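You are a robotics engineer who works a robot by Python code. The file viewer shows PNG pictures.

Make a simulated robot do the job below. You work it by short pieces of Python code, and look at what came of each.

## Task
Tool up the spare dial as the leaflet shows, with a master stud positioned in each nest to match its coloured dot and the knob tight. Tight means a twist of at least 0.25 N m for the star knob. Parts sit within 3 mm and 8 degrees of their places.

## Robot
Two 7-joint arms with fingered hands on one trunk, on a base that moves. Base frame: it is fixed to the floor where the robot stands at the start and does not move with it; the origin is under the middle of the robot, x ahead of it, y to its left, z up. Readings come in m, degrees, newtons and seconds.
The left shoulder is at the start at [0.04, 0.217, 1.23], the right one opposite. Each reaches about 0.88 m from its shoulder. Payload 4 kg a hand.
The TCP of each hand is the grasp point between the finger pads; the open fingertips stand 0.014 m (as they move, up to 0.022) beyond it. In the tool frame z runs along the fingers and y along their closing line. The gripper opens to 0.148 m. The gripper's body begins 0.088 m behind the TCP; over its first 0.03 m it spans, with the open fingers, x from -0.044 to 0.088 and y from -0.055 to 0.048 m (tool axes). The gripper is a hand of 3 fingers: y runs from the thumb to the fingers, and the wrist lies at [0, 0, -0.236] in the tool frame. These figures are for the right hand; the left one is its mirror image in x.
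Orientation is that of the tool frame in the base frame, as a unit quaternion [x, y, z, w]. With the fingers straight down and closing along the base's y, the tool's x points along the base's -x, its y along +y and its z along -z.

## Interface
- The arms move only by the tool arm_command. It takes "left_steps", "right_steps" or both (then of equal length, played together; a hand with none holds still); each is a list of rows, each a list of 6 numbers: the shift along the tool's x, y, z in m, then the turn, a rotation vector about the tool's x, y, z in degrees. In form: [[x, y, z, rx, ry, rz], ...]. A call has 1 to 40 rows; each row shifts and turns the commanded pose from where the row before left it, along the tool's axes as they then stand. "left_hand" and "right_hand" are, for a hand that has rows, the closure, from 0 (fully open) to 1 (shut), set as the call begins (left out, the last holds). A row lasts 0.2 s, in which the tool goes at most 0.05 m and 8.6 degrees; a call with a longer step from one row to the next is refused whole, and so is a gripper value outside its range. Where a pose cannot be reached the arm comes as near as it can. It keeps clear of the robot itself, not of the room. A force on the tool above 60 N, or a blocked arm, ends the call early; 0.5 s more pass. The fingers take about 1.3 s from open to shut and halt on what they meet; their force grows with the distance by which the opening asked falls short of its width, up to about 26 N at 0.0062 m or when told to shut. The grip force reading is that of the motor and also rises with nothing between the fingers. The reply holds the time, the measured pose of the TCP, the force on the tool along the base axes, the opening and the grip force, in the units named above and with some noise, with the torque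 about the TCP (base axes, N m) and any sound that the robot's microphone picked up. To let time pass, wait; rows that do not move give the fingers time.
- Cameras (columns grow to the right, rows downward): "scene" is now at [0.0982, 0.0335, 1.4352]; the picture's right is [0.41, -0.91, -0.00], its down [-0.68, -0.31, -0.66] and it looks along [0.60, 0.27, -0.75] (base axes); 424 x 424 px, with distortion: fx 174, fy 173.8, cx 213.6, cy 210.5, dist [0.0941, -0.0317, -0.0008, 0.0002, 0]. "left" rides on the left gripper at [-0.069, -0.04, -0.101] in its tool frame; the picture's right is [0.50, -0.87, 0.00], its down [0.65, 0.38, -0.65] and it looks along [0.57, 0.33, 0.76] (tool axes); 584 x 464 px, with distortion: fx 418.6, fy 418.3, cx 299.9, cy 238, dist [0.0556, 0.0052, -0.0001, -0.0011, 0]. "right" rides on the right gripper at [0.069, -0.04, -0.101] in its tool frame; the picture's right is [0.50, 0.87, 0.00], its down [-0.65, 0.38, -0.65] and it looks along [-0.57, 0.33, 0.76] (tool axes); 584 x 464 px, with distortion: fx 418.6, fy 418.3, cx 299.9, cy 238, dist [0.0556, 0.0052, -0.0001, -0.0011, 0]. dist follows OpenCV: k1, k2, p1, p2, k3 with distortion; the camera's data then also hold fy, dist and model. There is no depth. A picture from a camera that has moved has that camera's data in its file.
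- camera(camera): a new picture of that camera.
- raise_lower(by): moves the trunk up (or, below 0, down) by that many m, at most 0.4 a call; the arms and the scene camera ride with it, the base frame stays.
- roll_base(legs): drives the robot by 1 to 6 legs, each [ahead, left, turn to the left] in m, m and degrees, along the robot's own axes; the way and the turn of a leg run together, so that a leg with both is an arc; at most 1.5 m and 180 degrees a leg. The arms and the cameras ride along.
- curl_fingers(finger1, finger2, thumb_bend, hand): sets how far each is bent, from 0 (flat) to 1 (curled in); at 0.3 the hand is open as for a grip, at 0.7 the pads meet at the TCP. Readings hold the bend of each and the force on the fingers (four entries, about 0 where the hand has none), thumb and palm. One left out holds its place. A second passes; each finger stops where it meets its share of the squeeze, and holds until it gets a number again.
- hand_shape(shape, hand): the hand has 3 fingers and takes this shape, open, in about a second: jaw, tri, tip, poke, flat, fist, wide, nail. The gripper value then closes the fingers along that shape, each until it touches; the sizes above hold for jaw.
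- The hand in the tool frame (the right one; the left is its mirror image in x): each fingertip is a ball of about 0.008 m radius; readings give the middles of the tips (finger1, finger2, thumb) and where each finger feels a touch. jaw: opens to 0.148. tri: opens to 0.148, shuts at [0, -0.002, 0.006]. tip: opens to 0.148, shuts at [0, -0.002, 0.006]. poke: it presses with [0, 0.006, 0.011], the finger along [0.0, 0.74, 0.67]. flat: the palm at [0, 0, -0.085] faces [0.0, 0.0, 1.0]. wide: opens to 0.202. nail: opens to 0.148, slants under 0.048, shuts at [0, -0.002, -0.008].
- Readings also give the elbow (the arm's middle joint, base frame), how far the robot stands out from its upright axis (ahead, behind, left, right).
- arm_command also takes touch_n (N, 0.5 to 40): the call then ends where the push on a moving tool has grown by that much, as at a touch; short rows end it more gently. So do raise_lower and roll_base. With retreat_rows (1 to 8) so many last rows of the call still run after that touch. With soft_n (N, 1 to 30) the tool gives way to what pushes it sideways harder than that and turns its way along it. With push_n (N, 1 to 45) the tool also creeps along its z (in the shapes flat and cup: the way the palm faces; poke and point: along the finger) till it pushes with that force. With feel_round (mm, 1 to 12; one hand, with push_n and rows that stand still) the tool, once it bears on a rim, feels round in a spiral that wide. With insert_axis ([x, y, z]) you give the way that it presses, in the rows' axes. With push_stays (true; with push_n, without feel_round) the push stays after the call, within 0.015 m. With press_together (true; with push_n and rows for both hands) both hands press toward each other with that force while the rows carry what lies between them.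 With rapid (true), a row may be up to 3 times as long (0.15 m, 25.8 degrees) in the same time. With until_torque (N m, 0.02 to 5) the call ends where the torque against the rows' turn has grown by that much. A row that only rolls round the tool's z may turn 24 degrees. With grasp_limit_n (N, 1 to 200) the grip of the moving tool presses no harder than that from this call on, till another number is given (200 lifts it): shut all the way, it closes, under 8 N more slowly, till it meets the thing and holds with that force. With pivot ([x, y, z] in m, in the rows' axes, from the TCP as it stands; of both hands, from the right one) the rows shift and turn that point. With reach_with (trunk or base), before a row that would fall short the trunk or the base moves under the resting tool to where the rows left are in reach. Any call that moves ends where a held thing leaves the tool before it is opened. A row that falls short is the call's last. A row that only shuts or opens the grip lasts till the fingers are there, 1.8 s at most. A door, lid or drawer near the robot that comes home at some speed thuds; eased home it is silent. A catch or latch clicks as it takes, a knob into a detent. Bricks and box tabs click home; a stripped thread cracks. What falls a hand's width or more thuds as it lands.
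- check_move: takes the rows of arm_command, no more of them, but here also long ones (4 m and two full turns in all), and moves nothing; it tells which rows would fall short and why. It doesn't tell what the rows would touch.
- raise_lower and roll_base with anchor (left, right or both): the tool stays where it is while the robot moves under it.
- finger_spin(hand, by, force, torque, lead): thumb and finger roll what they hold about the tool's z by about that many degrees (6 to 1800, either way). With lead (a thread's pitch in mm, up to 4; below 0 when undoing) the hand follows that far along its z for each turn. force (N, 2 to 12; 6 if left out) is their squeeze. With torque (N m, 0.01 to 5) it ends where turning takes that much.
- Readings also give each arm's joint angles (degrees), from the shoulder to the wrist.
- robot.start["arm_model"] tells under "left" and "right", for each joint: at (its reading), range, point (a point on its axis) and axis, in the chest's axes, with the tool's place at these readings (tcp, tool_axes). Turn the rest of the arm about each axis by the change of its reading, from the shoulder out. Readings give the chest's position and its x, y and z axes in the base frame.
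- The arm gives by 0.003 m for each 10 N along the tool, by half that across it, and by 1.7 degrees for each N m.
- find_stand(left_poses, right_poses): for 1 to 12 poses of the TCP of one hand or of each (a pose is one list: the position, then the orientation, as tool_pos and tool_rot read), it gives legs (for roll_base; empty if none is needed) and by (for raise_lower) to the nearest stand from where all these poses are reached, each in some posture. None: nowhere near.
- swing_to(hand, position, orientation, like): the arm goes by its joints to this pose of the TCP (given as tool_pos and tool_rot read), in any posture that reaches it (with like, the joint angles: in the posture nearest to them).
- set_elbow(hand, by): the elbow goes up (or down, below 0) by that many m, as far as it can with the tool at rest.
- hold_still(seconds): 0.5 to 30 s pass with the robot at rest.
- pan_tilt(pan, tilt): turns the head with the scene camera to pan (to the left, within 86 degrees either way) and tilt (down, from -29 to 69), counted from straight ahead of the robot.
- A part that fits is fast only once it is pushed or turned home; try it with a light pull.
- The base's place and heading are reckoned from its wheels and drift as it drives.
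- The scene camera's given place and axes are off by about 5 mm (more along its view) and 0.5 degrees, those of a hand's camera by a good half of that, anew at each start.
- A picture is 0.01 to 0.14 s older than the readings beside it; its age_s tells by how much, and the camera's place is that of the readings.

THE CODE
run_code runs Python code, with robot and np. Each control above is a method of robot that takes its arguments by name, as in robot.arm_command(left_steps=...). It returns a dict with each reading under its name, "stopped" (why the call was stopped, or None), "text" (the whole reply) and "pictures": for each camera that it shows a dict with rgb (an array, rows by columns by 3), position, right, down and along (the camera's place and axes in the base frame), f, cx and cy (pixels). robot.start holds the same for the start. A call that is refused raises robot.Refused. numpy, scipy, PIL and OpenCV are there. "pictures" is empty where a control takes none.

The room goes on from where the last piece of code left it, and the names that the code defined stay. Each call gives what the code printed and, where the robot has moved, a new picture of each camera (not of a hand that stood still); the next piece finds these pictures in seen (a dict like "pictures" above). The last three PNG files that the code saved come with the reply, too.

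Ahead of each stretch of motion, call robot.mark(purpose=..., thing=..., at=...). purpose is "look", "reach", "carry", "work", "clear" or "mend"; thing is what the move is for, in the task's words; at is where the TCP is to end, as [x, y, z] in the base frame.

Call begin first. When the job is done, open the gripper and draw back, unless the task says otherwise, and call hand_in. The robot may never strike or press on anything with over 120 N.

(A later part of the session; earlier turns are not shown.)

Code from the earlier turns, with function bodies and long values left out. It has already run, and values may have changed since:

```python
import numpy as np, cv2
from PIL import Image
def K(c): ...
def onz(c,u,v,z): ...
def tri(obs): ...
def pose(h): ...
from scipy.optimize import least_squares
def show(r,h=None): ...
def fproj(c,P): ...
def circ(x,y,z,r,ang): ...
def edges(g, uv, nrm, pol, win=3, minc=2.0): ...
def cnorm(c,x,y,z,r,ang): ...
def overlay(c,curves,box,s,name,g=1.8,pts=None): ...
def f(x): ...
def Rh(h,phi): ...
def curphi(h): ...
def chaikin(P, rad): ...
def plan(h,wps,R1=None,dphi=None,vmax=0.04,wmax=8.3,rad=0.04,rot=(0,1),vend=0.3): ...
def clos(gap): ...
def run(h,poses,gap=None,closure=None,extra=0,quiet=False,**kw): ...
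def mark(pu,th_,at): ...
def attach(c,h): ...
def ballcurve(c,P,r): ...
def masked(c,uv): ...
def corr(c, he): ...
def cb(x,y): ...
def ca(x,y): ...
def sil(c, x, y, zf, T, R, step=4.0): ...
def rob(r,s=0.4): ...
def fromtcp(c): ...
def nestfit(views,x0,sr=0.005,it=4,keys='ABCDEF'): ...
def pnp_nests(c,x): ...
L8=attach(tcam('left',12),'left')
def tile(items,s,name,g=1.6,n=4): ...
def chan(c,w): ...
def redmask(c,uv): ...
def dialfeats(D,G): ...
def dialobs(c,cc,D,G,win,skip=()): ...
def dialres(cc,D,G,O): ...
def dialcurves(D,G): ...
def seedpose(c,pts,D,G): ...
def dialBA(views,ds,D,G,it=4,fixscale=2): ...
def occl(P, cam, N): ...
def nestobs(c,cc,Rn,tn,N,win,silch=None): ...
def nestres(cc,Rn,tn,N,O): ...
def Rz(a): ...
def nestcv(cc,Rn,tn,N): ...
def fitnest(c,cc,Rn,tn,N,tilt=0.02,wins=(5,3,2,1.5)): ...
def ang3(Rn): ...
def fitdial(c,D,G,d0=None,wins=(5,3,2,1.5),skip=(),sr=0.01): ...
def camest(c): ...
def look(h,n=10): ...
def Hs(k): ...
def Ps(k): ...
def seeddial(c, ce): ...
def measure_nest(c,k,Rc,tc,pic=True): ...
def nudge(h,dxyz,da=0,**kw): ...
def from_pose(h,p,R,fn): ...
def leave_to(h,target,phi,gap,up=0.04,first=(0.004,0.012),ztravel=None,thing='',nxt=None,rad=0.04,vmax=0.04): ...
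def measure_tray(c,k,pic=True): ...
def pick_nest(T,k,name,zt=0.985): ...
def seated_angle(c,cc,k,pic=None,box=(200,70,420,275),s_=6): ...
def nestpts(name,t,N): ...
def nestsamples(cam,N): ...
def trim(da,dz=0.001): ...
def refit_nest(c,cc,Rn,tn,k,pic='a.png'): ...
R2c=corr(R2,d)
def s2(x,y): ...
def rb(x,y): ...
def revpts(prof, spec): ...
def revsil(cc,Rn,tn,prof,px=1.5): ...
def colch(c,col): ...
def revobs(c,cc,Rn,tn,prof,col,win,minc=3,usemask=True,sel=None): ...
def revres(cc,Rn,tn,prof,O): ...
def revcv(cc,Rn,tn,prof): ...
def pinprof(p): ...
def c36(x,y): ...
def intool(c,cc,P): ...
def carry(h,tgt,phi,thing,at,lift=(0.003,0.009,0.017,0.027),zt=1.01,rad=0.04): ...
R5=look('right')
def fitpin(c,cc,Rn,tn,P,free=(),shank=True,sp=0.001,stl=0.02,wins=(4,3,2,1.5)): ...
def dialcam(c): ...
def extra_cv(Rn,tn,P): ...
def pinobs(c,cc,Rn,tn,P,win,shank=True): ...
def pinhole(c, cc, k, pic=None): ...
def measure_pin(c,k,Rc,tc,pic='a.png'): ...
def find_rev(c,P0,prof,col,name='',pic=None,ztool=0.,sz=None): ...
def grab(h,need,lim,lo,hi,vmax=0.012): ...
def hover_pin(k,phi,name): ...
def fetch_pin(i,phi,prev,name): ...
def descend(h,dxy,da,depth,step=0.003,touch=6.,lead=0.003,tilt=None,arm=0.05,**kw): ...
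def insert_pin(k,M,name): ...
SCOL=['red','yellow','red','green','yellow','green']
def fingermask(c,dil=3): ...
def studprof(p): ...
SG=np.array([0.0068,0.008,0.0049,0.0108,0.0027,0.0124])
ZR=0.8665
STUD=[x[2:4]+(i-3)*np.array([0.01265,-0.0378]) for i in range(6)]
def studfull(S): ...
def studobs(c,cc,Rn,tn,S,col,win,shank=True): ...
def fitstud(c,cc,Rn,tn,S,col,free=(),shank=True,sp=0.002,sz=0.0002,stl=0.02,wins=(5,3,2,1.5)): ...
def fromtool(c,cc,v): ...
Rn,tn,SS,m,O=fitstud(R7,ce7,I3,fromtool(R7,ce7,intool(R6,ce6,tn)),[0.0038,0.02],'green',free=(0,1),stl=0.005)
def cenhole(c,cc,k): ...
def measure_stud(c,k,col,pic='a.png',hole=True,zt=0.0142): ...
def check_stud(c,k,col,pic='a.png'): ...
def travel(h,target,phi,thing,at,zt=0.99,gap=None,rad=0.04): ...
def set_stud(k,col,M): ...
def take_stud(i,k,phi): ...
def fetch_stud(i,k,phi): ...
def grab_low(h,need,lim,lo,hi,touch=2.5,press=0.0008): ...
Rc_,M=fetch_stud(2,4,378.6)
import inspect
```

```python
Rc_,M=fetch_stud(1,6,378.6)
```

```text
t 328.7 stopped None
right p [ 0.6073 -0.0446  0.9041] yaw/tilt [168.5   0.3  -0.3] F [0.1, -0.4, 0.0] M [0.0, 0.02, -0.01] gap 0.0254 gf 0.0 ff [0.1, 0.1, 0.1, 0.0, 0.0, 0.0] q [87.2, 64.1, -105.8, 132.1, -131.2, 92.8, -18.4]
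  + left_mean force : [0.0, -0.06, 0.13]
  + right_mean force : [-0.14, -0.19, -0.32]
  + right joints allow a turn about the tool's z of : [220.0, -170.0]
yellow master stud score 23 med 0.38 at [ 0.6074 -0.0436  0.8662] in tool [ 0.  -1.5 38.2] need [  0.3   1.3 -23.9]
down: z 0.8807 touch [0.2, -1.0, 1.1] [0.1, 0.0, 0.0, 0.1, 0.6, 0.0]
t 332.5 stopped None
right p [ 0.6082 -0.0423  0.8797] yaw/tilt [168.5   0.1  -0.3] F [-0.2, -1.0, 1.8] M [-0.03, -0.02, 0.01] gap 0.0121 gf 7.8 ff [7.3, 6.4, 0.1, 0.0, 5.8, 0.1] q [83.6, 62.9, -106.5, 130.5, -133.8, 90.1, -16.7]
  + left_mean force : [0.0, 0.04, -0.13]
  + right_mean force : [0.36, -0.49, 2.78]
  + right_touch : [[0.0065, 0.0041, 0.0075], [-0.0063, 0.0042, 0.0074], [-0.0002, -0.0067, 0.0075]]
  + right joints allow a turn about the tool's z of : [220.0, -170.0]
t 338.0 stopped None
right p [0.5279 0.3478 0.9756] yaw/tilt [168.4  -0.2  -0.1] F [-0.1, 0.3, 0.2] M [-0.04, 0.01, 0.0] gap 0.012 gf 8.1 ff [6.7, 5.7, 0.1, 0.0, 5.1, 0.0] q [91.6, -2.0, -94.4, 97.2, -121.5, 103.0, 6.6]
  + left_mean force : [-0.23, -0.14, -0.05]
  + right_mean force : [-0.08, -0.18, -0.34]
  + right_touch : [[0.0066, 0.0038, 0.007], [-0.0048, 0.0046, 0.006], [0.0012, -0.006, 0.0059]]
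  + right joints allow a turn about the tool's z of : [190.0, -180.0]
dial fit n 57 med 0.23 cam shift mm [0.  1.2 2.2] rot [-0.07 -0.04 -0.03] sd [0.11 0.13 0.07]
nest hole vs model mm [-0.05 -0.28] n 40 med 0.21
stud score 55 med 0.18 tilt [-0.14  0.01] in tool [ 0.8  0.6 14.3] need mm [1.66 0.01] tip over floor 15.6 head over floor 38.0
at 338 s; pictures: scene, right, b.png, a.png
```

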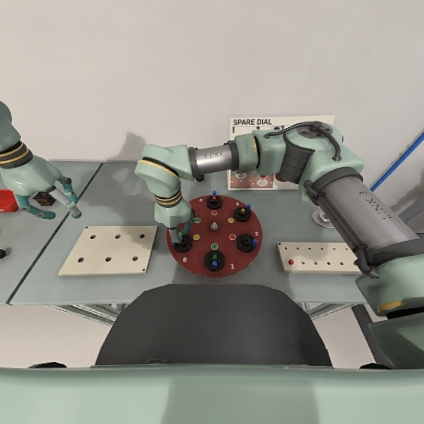

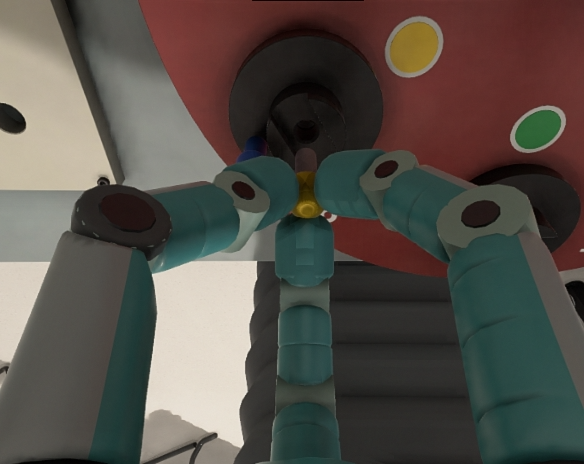

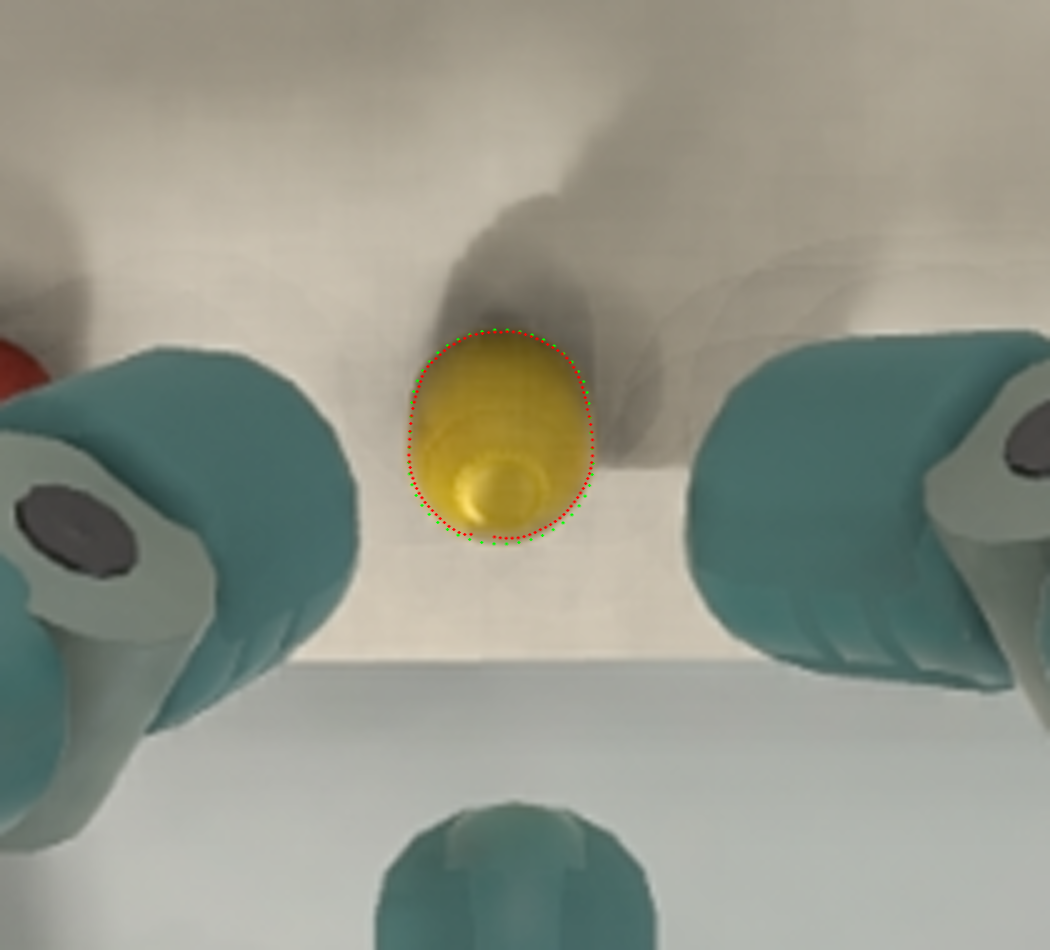

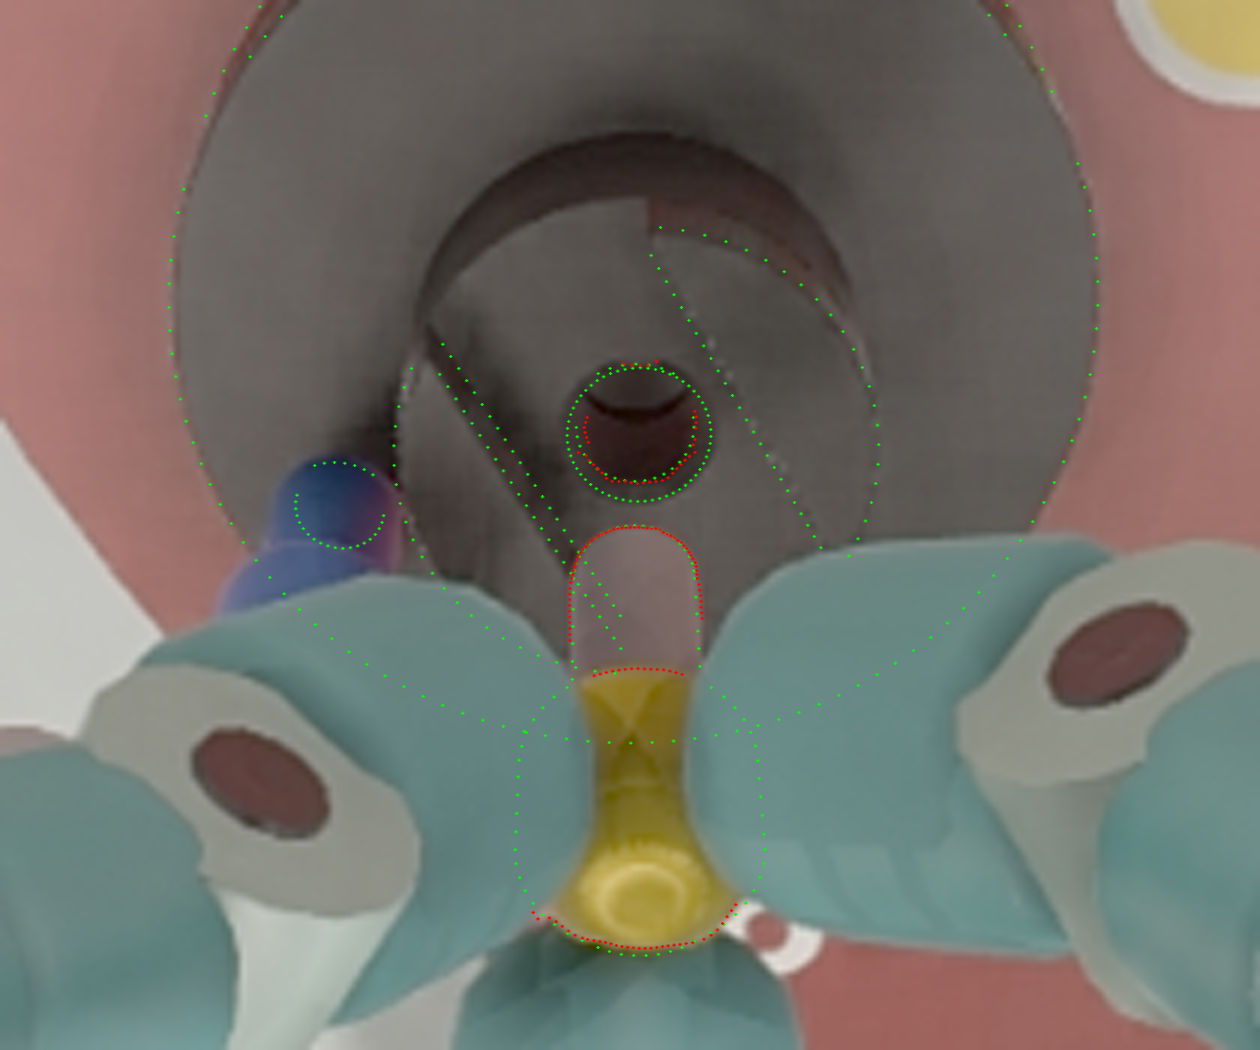

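```python
mark('carry','yellow master stud into nest 6',np.r_[Hs(6),0.943])
dz=set_stud(6,'yellow',M)
```

```text
t 340.2 stopped stopped in row 9 (right hand): the held thing left the tool; the commanded pose is now the measured one
right p [0.53   0.3458 0.9539] yaw/tilt [168.4  -0.2  -0.1] F [0.5, -0.2, -0.3] M [-0.01, 0.01, -0.04] gap 0.0 gf 3.3 ff [0.0, 0.1, 0.1, 0.1, 0.0, 0.1] q [89.5, -1.8, -96.1, 96.8, -122.9, 101.1, 7.1]
  + right joints allow a turn about the tool's z of : [190.0, -180.0]
  + stopped in row 9 (right hand) : the held thing left the tool; the commanded pose is now the measured one
NOT IN
at 340 s; pictures: scene, right
```

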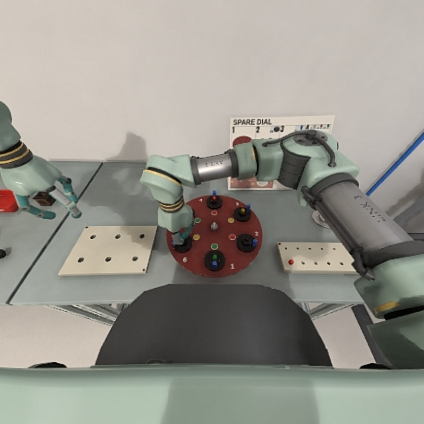

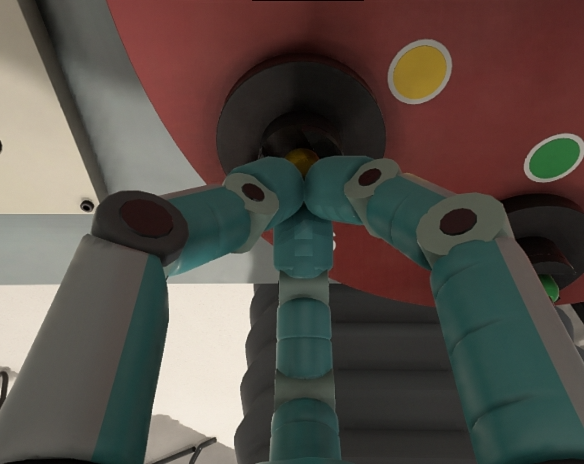

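```python
c=look('right')
dz=check_stud(c,6,'yellow')
```

```text
dial fit n 47 med 0.26 cam shift mm [0.4 1.  0.8] rot [-0.04 -0.03 -0.01] sd [0.1  0.12 0.06]
stud at 6 offset mm [ 0.02 -0.06 -0.61] med 0.53
at 340 s; pictures: a.png
```

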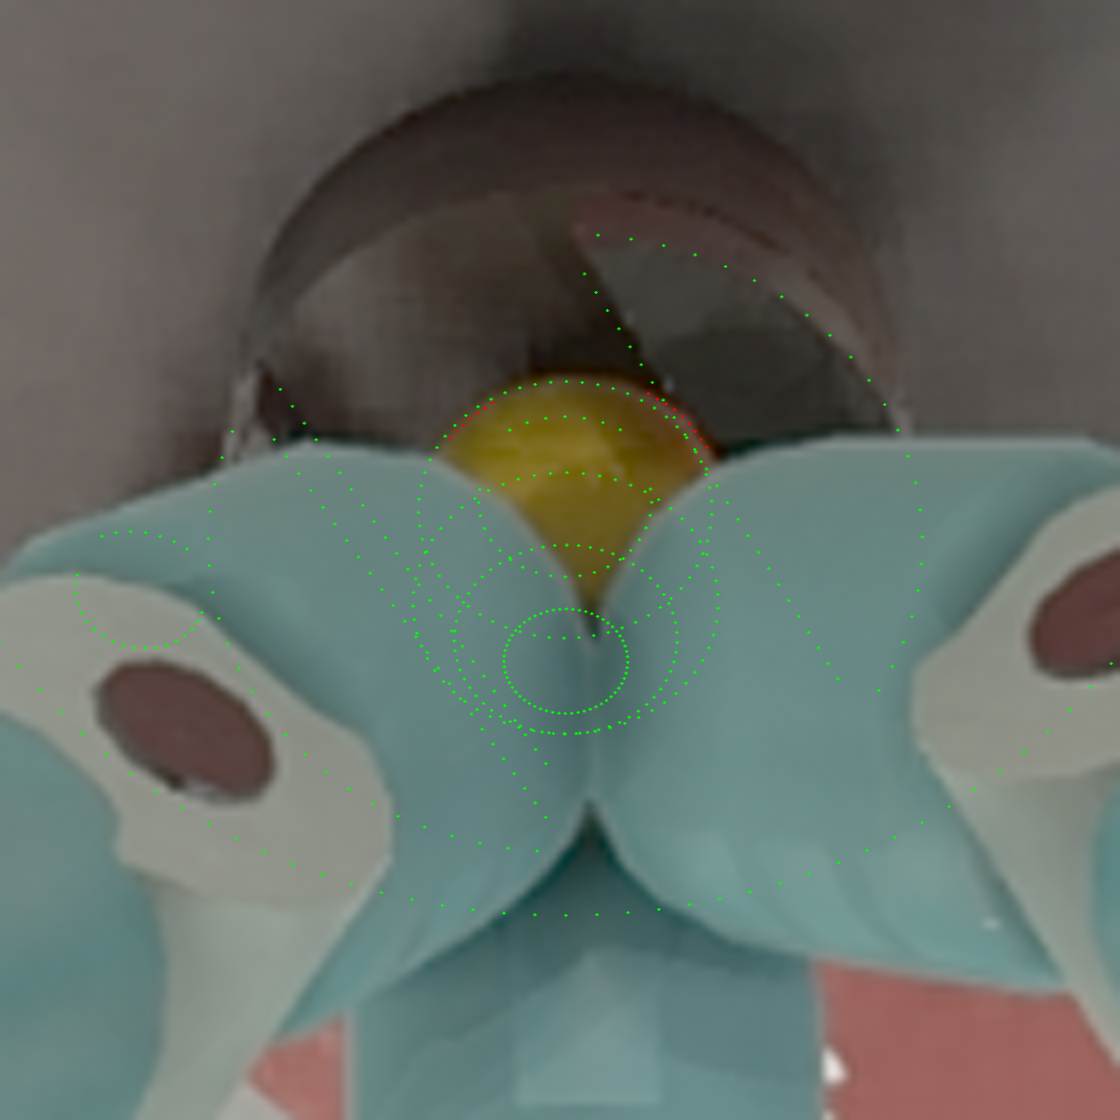

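```python
r=travel('right',np.r_[STUD[0],0.903],378.6,'red master stud',np.r_[STUD[0],0.881],gap=0.026)
c=look('right');T=find_rev(c,np.r_[STUD[0],ZR],studprof(SG),'red','red master stud','b.png',ztool=0.0143,sz=0.0001)
print(studprof(SG),SS)
```

```text
t 344.2 stopped None
right p [ 0.5942 -0.005   0.9006] yaw/tilt [168.4  -0.2  -0. ] F [-0.1, -0.3, -0.2] M [0.0, 0.0, -0.02] gap 0.0266 gf 0.2 ff [0.0, 0.0, 0.1, 0.1, 0.1, 0.0] q [86.7, 57.0, -106.8, 133.5, -132.8, 92.1, -9.3]
  + left_mean force : [-0.14, 0.08, -0.02]
  + right_mean force : [-0.01, 0.1, -0.31]
  + right joints allow a turn about the tool's z of : [210.0, -180.0]
red master stud score 45 med 0.25 at [ 0.5948 -0.006   0.8667] in tool [ 0.5  0.6 33.4] need [  0.4  -0.7 -19.1]
[(np.float64(0.0068), 0), (np.float64(0.0068), np.float64(0.008)), (np.float64(0.0049), np.float64(0.0108)), (np.float64(0.0027), np.float64(0.0124))] [0.0038 0.0223]
at 344 s; pictures: scene, right, b.png
```

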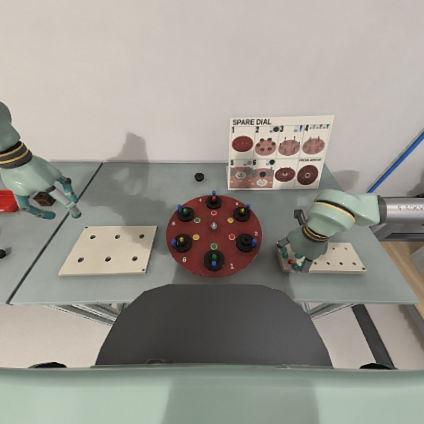

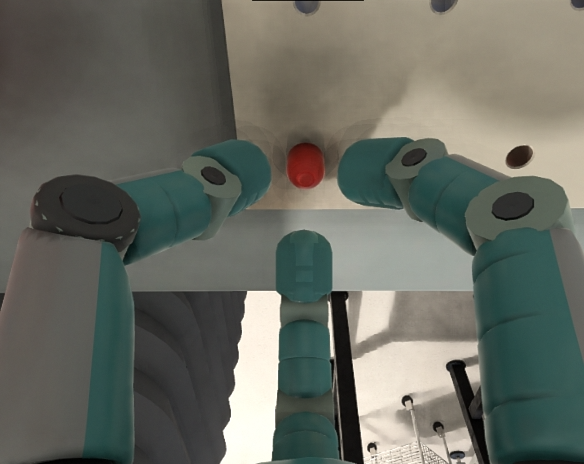

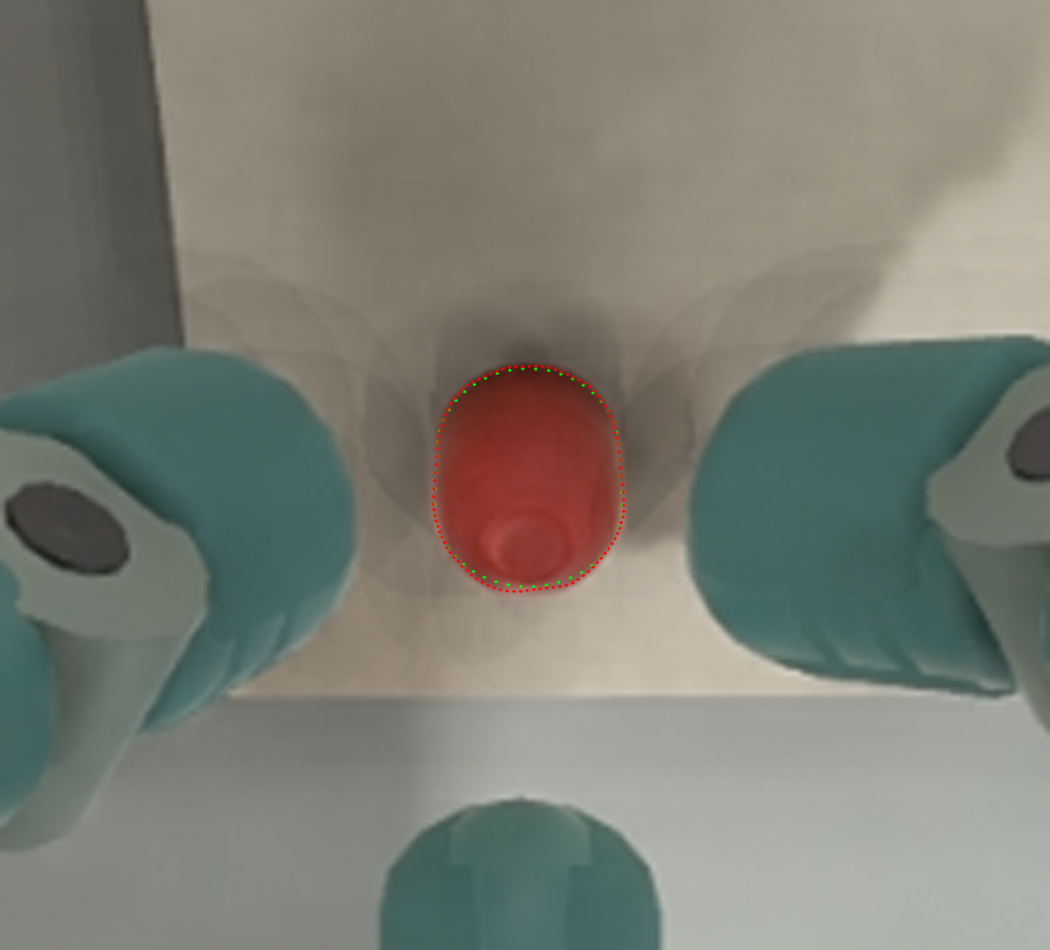

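```python
r=grab_low('right',T['need'],8,0.008,0.016,press=0.0014)
assert min(r['right_finger forces'][j] for j in (0,1,4))>2.5
r=carry('right',np.r_[Hs(2),0.977],378.6,'red master stud to nest 2',np.r_[Hs(2),0.943],lift=(0.002,0.006,0.012,0.02,0.03),zt=1.005)
c=look('right');Rc_=c;M=measure_stud(c,2,'red')
```

```text
down: z 0.882 touch [-0.6, -1.3, 0.8] [0.0, 1.6, 0.0, 0.1, 0.0, 0.0]
t 348.6 stopped None
right p [ 0.5957 -0.006   0.8805] yaw/tilt [168.4  -0.2  -0. ] F [0.1, 0.5, 2.4] M [-0.01, 0.01, 0.0] gap 0.0129 gf 8.2 ff [8.7, 7.1, 0.0, 0.1, 7.1, 0.0] q [83.9, 56.7, -107.6, 132.1, -135.1, 90.1, -8.8]
  + left_mean force : [-0.08, -0.28, 0.26]
  + right_mean force : [-0.45, -0.06, 2.97]
  + right_touch : [[0.0071, 0.0039, 0.007], [-0.0048, 0.0035, 0.0059], [0.0017, -0.008, 0.0059]]
  + right joints allow a turn about the tool's z of : [210.0, -180.0]
t 352.7 stopped None
right p [0.5977 0.1439 0.9761] yaw/tilt [168.9   0.2  -0.1] F [-0.3, -0.5, -0.4] M [-0.03, -0.01, -0.01] gap 0.0128 gf 8.2 ff [7.1, 6.3, 0.1, 0.0, 6.2, 0.0] q [93.1, 32.2, -96.8, 122.2, -121.9, 101.4, -2.3]
  + left_mean force : [0.1, -0.03, -0.27]
  + right_mean force : [-0.11, 0.14, -0.11]
  + right_touch : [[0.0076, 0.0042, 0.0056], [-0.0057, 0.0029, 0.0051], [0.0008, -0.0079, 0.0057]]
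  + right joints allow a turn about the tool's z of : [210.0, -180.0]
dial fit n 41 med 0.33 cam shift mm [1.2 0.6 2.4] rot [ 0.   -0.02  0.05] sd [0.11 0.13 0.07]
nest hole vs model mm [0.34 0.02] n 36 med 0.19
stud score 49 med 0.14 tilt [ 0.36 -0.65] in tool [ 0.4  0.2 14.2] need mm [-0.85  2.  ] tip over floor 16.2 head over floor 38.5
at 353 s; pictures: scene, right, a.png
```

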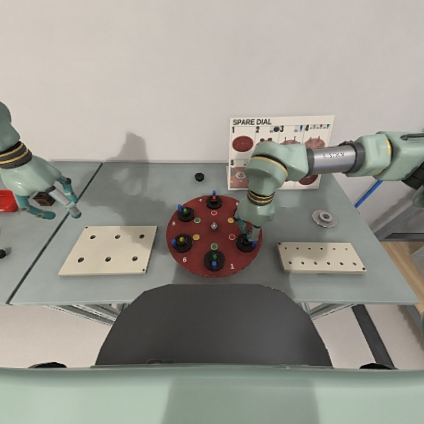

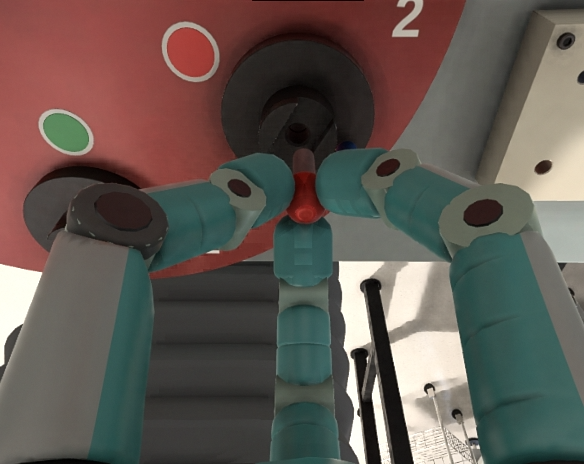

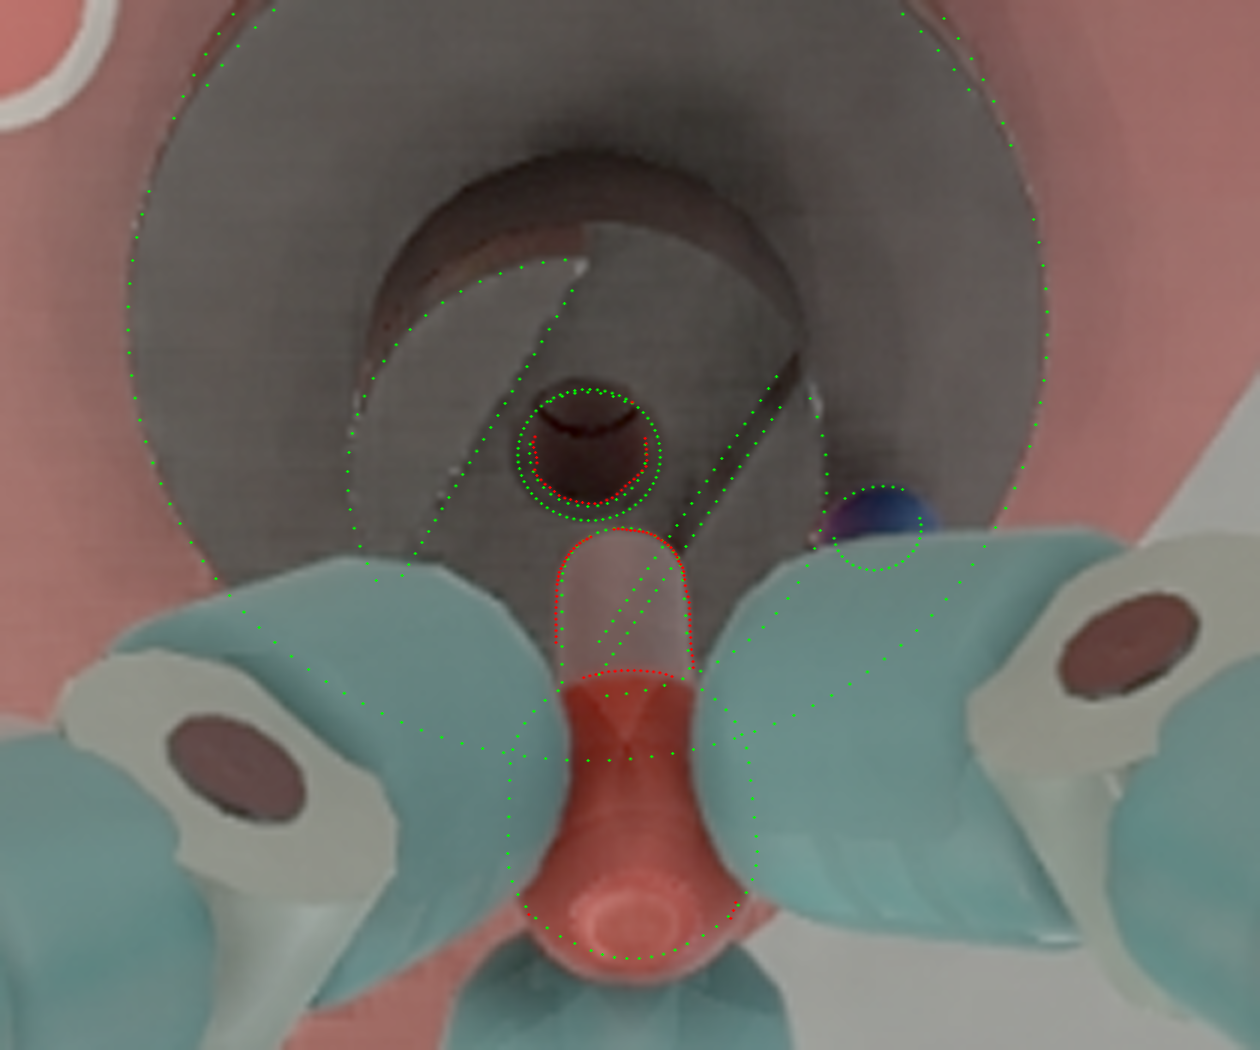

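```python
mark('carry','red master stud into nest 2',np.r_[Hs(2),0.943])
dz=set_stud(2,'red',M)
```

```text
t 356.1 stopped stopped in row 13 (right hand): the force on the tool changed by as much as was asked; the commanded pose now lies on the row's line, as far along as the tool got
right p [0.5945 0.1466 0.943 ] yaw/tilt [168.9   0.4  -0.1] F [-0.9, -0.4, 0.8] M [0.02, 0.0, 0.0] gap 0.0125 gf 8.0 ff [8.0, 6.4, 0.1, 0.0, 8.2, 0.0] q [89.4, 31.5, -98.9, 121.6, -125.6, 99.0, -0.7]
  + right_touch : [[0.0064, 0.0043, 0.0047], [-0.0046, 0.0027, 0.0063], [0.0007, -0.0078, 0.0068]]
  + right joints allow a turn about the tool's z of : [200.0, -180.0]
  + stopped in row 13 (right hand) : the force on the tool changed by as much as was asked; the commanded pose now lies on the row's line, as far along as the tool got
None
dial fit n 39 med 0.27 cam shift mm [1.1 0.2 0.9] rot [ 0.   -0.01 -0.07] sd [0.1  0.12 0.07]
stud at 2 offset mm [-0.02  0.09  1.34] med 0.25
at 359 s; pictures: scene, right, a.png
```

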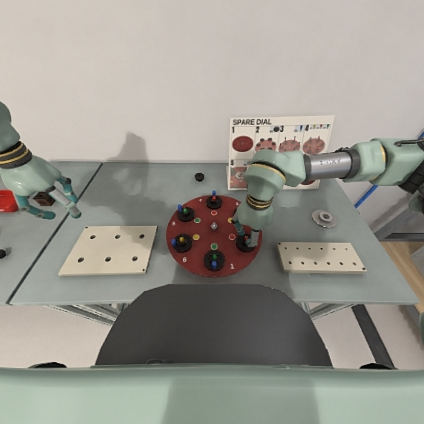

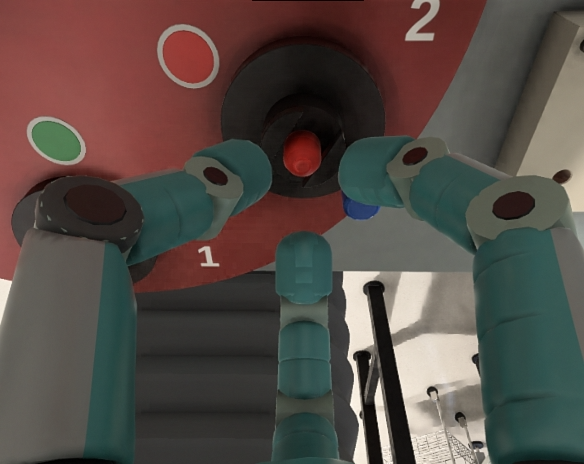

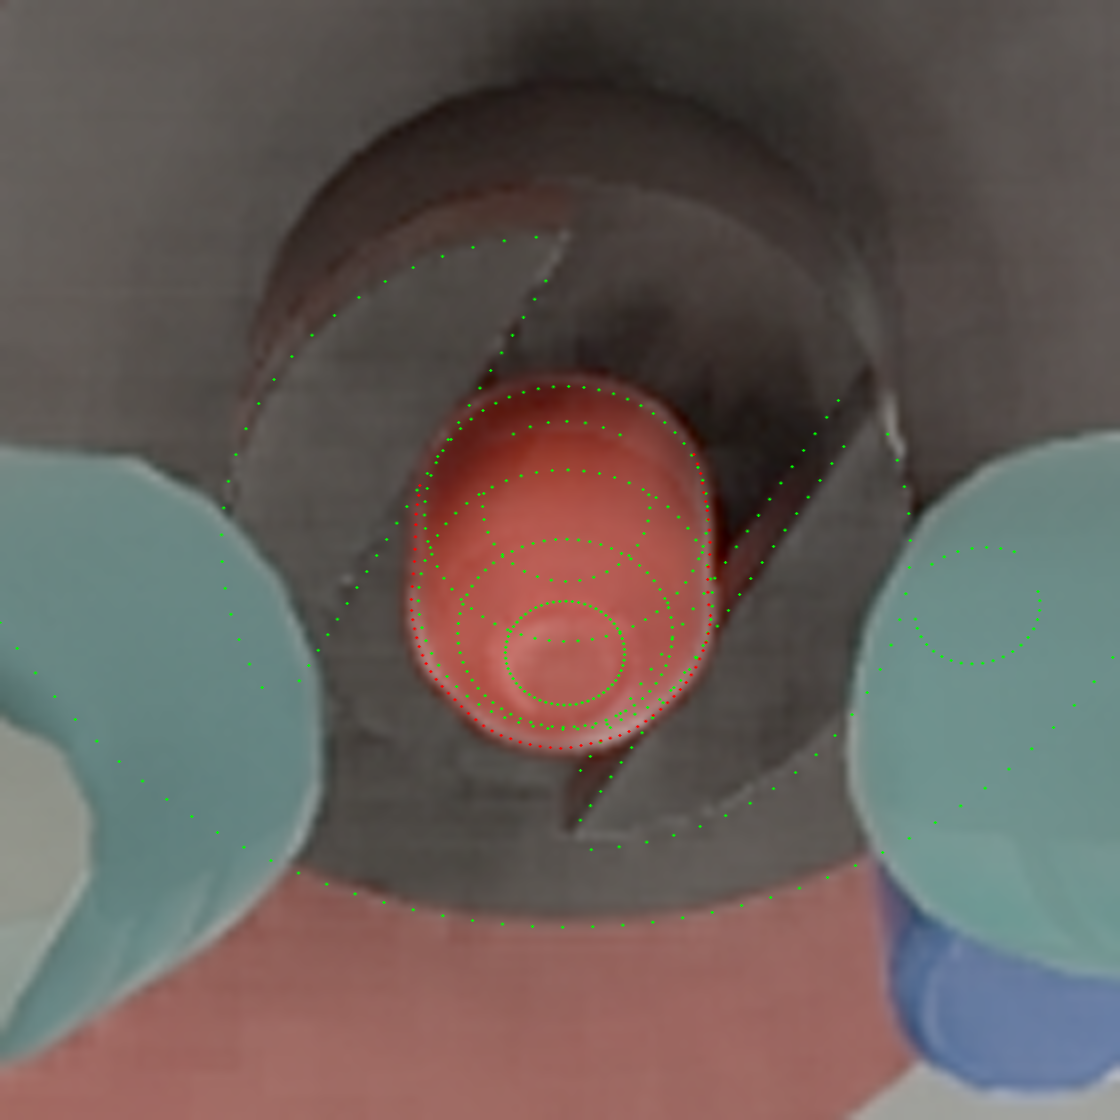

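```python
Image.fromarray(R2c['rgb']).resize((1168,928),Image.BICUBIC).save('a.png')
tile([(R2c,116,64,36),(R2c,394,357,30)],560,'b.png',g=1.3,n=2)
S=look('scene') if False else None
print(R2c['position'],R2c['along'])
for nm in ['S0','S1','S2','R0','R1','R3','R4','R5','R6','R7','L0','L1','L2','L3','L4','L5','L6','L7','L8','L9','L10']:
    c_=globals()[nm]
    try:
        print(nm,np.round(c_['position'],3),[np.round(fproj(c_,np.array(P))[0]) for P in ([0.847,-0.131,0.8585],[0.920,0.4425,0.8675],[0.6217,0.2665,0.92])])
    except Exception as e: print(nm,e)
```

```text
[ 0.6294 -0.1187  1.2661] [ 0.4335  0.4854 -0.7591]
S0 [0.098 0.034 1.435] [array([311., 194.]), array([207., 158.]), array([214., 191.])]
S1 [0.283 0.155 1.433] [array([324., 217.]), array([198., 177.]), array([213., 226.])]
S2 [0.284 0.155 1.434] [array([324., 217.]), array([198., 177.]), array([213., 226.])]
R0 [ 0.348 -0.365  1.261] [array([270., 335.]), array([499., 443.]), array([584., 374.])]
R1 [ 0.63  -0.116  1.259] [array([112.,  63.]), array([395., 363.]), array([554., 229.])]
R3 [ 0.63  -0.067  1.025] [array([-893., -415.]), array([134., 525.]), array([408., 500.])]
R4 [ 0.63  -0.067  0.997] [array([-1443.,  -580.]), array([126., 555.]), array([418., 550.])]
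R5 [0.465 0.143 1.081] [array([-546036., -372214.]), array([-120.,  402.]), array([ 50., 258.])]
R6 [ 0.648 -0.042  0.981] [array([1162.,   66.]), array([ -65., 1215.]), array([ 595., 1174.])]
R7 [ 0.647 -0.043  1.02 ] [array([954.,  27.]), array([-171., 1550.]), array([ 749., 1837.])]
L0 [0.404 0.43  1.302] [array([-35295., 107234.]), array([-1289171., -2946672.]), array([  685., -5425.])]
L1 [0.435 0.656 1.304] [array([-33944567.,  35603250.]), array([-4.1501e+08,  2.5833e+09]), array([ 6416., -7812.])]
L2 [0.318 0.67  1.131] [array([-151.,  476.]), array([242., 452.]), array([-43., 402.])]
L3 [0.317 0.674 1.03 ] [array([-348.,  570.]), array([180., 539.]), array([-235.,  534.])]
L4 [0.318 0.675 0.994] [array([-394.,  613.]), array([173., 574.]), array([-304.,  607.])]
L5 [0.32  0.672 0.979] [array([-416.,  635.]), array([172., 591.]), array([-337.,  645.])]
L6 [0.32  0.673 0.98 ] [array([-420.,  635.]), array([170., 590.]), array([-340.,  643.])]
L7 [0.32  0.673 0.98 ] [array([-421.,  636.]), array([170., 591.]), array([-342.,  646.])]
L8 [0.434 0.264 1.106] [array([177., 435.]), array([719., 358.]), array([454., 245.])]
L9 [0.438 0.265 1.048] [array([186., 489.]), array([819., 408.]), array([501., 316.])]
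L10 [0.438 0.266 1.027] [array([182., 507.]), array([849., 435.]), array([517., 352.])]
at 359 s; pictures: a.png, b.png
```

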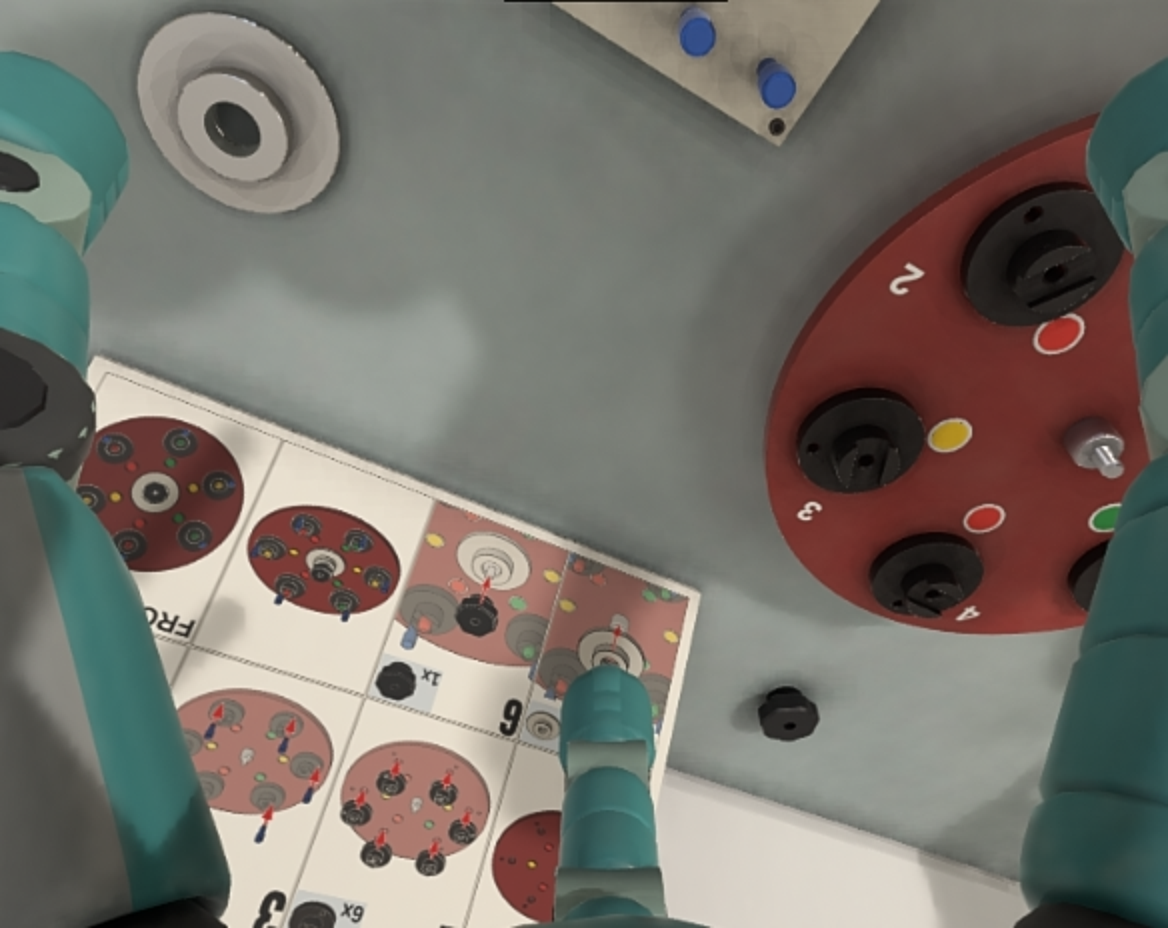

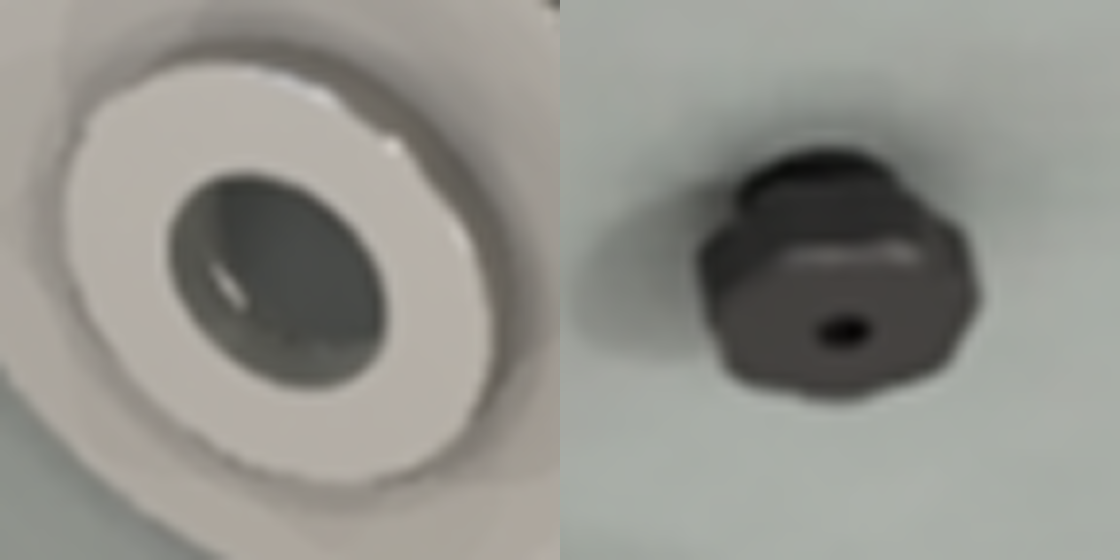

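```python
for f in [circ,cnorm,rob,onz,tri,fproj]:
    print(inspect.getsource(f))
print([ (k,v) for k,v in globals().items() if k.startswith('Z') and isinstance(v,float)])
cw=R2c
g=np.asarray(cw.get('rgbf',cw['rgb']),float).mean(2)
AA=np.arange(0,360,5.)
def wfit(cs,x0,wins=(4,2.5,1.5)):
    x=np.array(x0,float)
    def rings(x): return [(x[2],x[3],-1),(x[4],x[5],0),(x[6],x[5],+1)]
    for w in wins:
        obs=[]
        for c in cs:
            g=np.asarray(c.get('rgbf',c['rgb']),float).mean(2)
            for j,(r_,z,pol) in enumerate(rings(x)):
                uv=fproj(c,circ(x[0],x[1],z,r_,AA));uv2=fproj(c,circ(x[0],x[1],z,r_+0.0005,AA));t=np.roll(uv,-1,0)-np.roll(uv,1,0);n=np.c_[t[:,1],-t[:,0]];n/=np.linalg.norm(n,axis=1)[:,None];n*=np.sign(((uv2-uv)*n).sum(1))[:,None]
                e,ok,b=edges(g,uv,n,-1 if pol<=0 else 1,w,4)
                obs.append((c,j,ok,e,n))
        def res(x):
            R_=rings(x);return np.concatenate([rob(((fproj(c,circ(x[0],x[1],R_[j][1],R_[j][0],AA))-e)*n).sum(1)[ok],0.3) for c,j,ok,e,n in obs]+[[(x[3]-0.847)/0.002]])
        s=least_squares(res,x,x_scale=0.001);x=s.x
    return x,np.median(np.abs(s.fun)),obs
x,m,obs=wfit([R2c],[0.847,-0.131,0.04,0.847,0.021,0.8585,0.0105],(5,4,2.5,1.5))
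print(x,m)
overlay(R2c,[circ(x[0],x[1],x[3],x[2],AA),circ(x[0],x[1],x[5],x[4],AA),circ(x[0],x[1],x[5],x[6],AA),circ(x[0],x[1],0.843,x[6],AA),circ(x[0],x[1],x[3],x[4],AA)],(50,0,190,120),8,'a.png',g=1.0)
tile([(R2c,549,224,22),(L8,454,245,35),(R5,50,258,45)],500,'b.png',g=1.3,n=3)
```

```text
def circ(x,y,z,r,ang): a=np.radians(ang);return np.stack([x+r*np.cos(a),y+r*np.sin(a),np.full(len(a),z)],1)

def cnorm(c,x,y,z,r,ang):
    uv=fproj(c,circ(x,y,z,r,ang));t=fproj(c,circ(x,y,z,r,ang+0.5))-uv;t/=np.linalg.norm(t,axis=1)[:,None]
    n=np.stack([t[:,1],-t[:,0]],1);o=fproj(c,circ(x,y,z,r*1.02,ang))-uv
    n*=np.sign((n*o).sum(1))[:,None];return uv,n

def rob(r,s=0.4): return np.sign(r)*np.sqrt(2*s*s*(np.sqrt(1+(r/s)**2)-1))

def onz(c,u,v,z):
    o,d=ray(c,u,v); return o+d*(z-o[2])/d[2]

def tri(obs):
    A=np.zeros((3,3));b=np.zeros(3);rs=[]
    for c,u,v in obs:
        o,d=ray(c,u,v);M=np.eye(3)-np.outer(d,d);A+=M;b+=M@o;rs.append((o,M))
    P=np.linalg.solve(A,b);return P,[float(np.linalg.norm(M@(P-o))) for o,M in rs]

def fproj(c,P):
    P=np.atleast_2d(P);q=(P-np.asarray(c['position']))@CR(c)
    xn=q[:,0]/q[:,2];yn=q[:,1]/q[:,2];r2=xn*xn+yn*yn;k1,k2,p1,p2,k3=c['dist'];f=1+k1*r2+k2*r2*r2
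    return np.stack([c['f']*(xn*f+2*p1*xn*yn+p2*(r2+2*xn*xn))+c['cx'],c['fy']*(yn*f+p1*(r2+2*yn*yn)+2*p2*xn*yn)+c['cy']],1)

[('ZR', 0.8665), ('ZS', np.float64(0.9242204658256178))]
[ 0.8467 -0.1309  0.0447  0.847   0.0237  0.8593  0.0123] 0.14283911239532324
at 359 s; pictures: a.png, b.png
```

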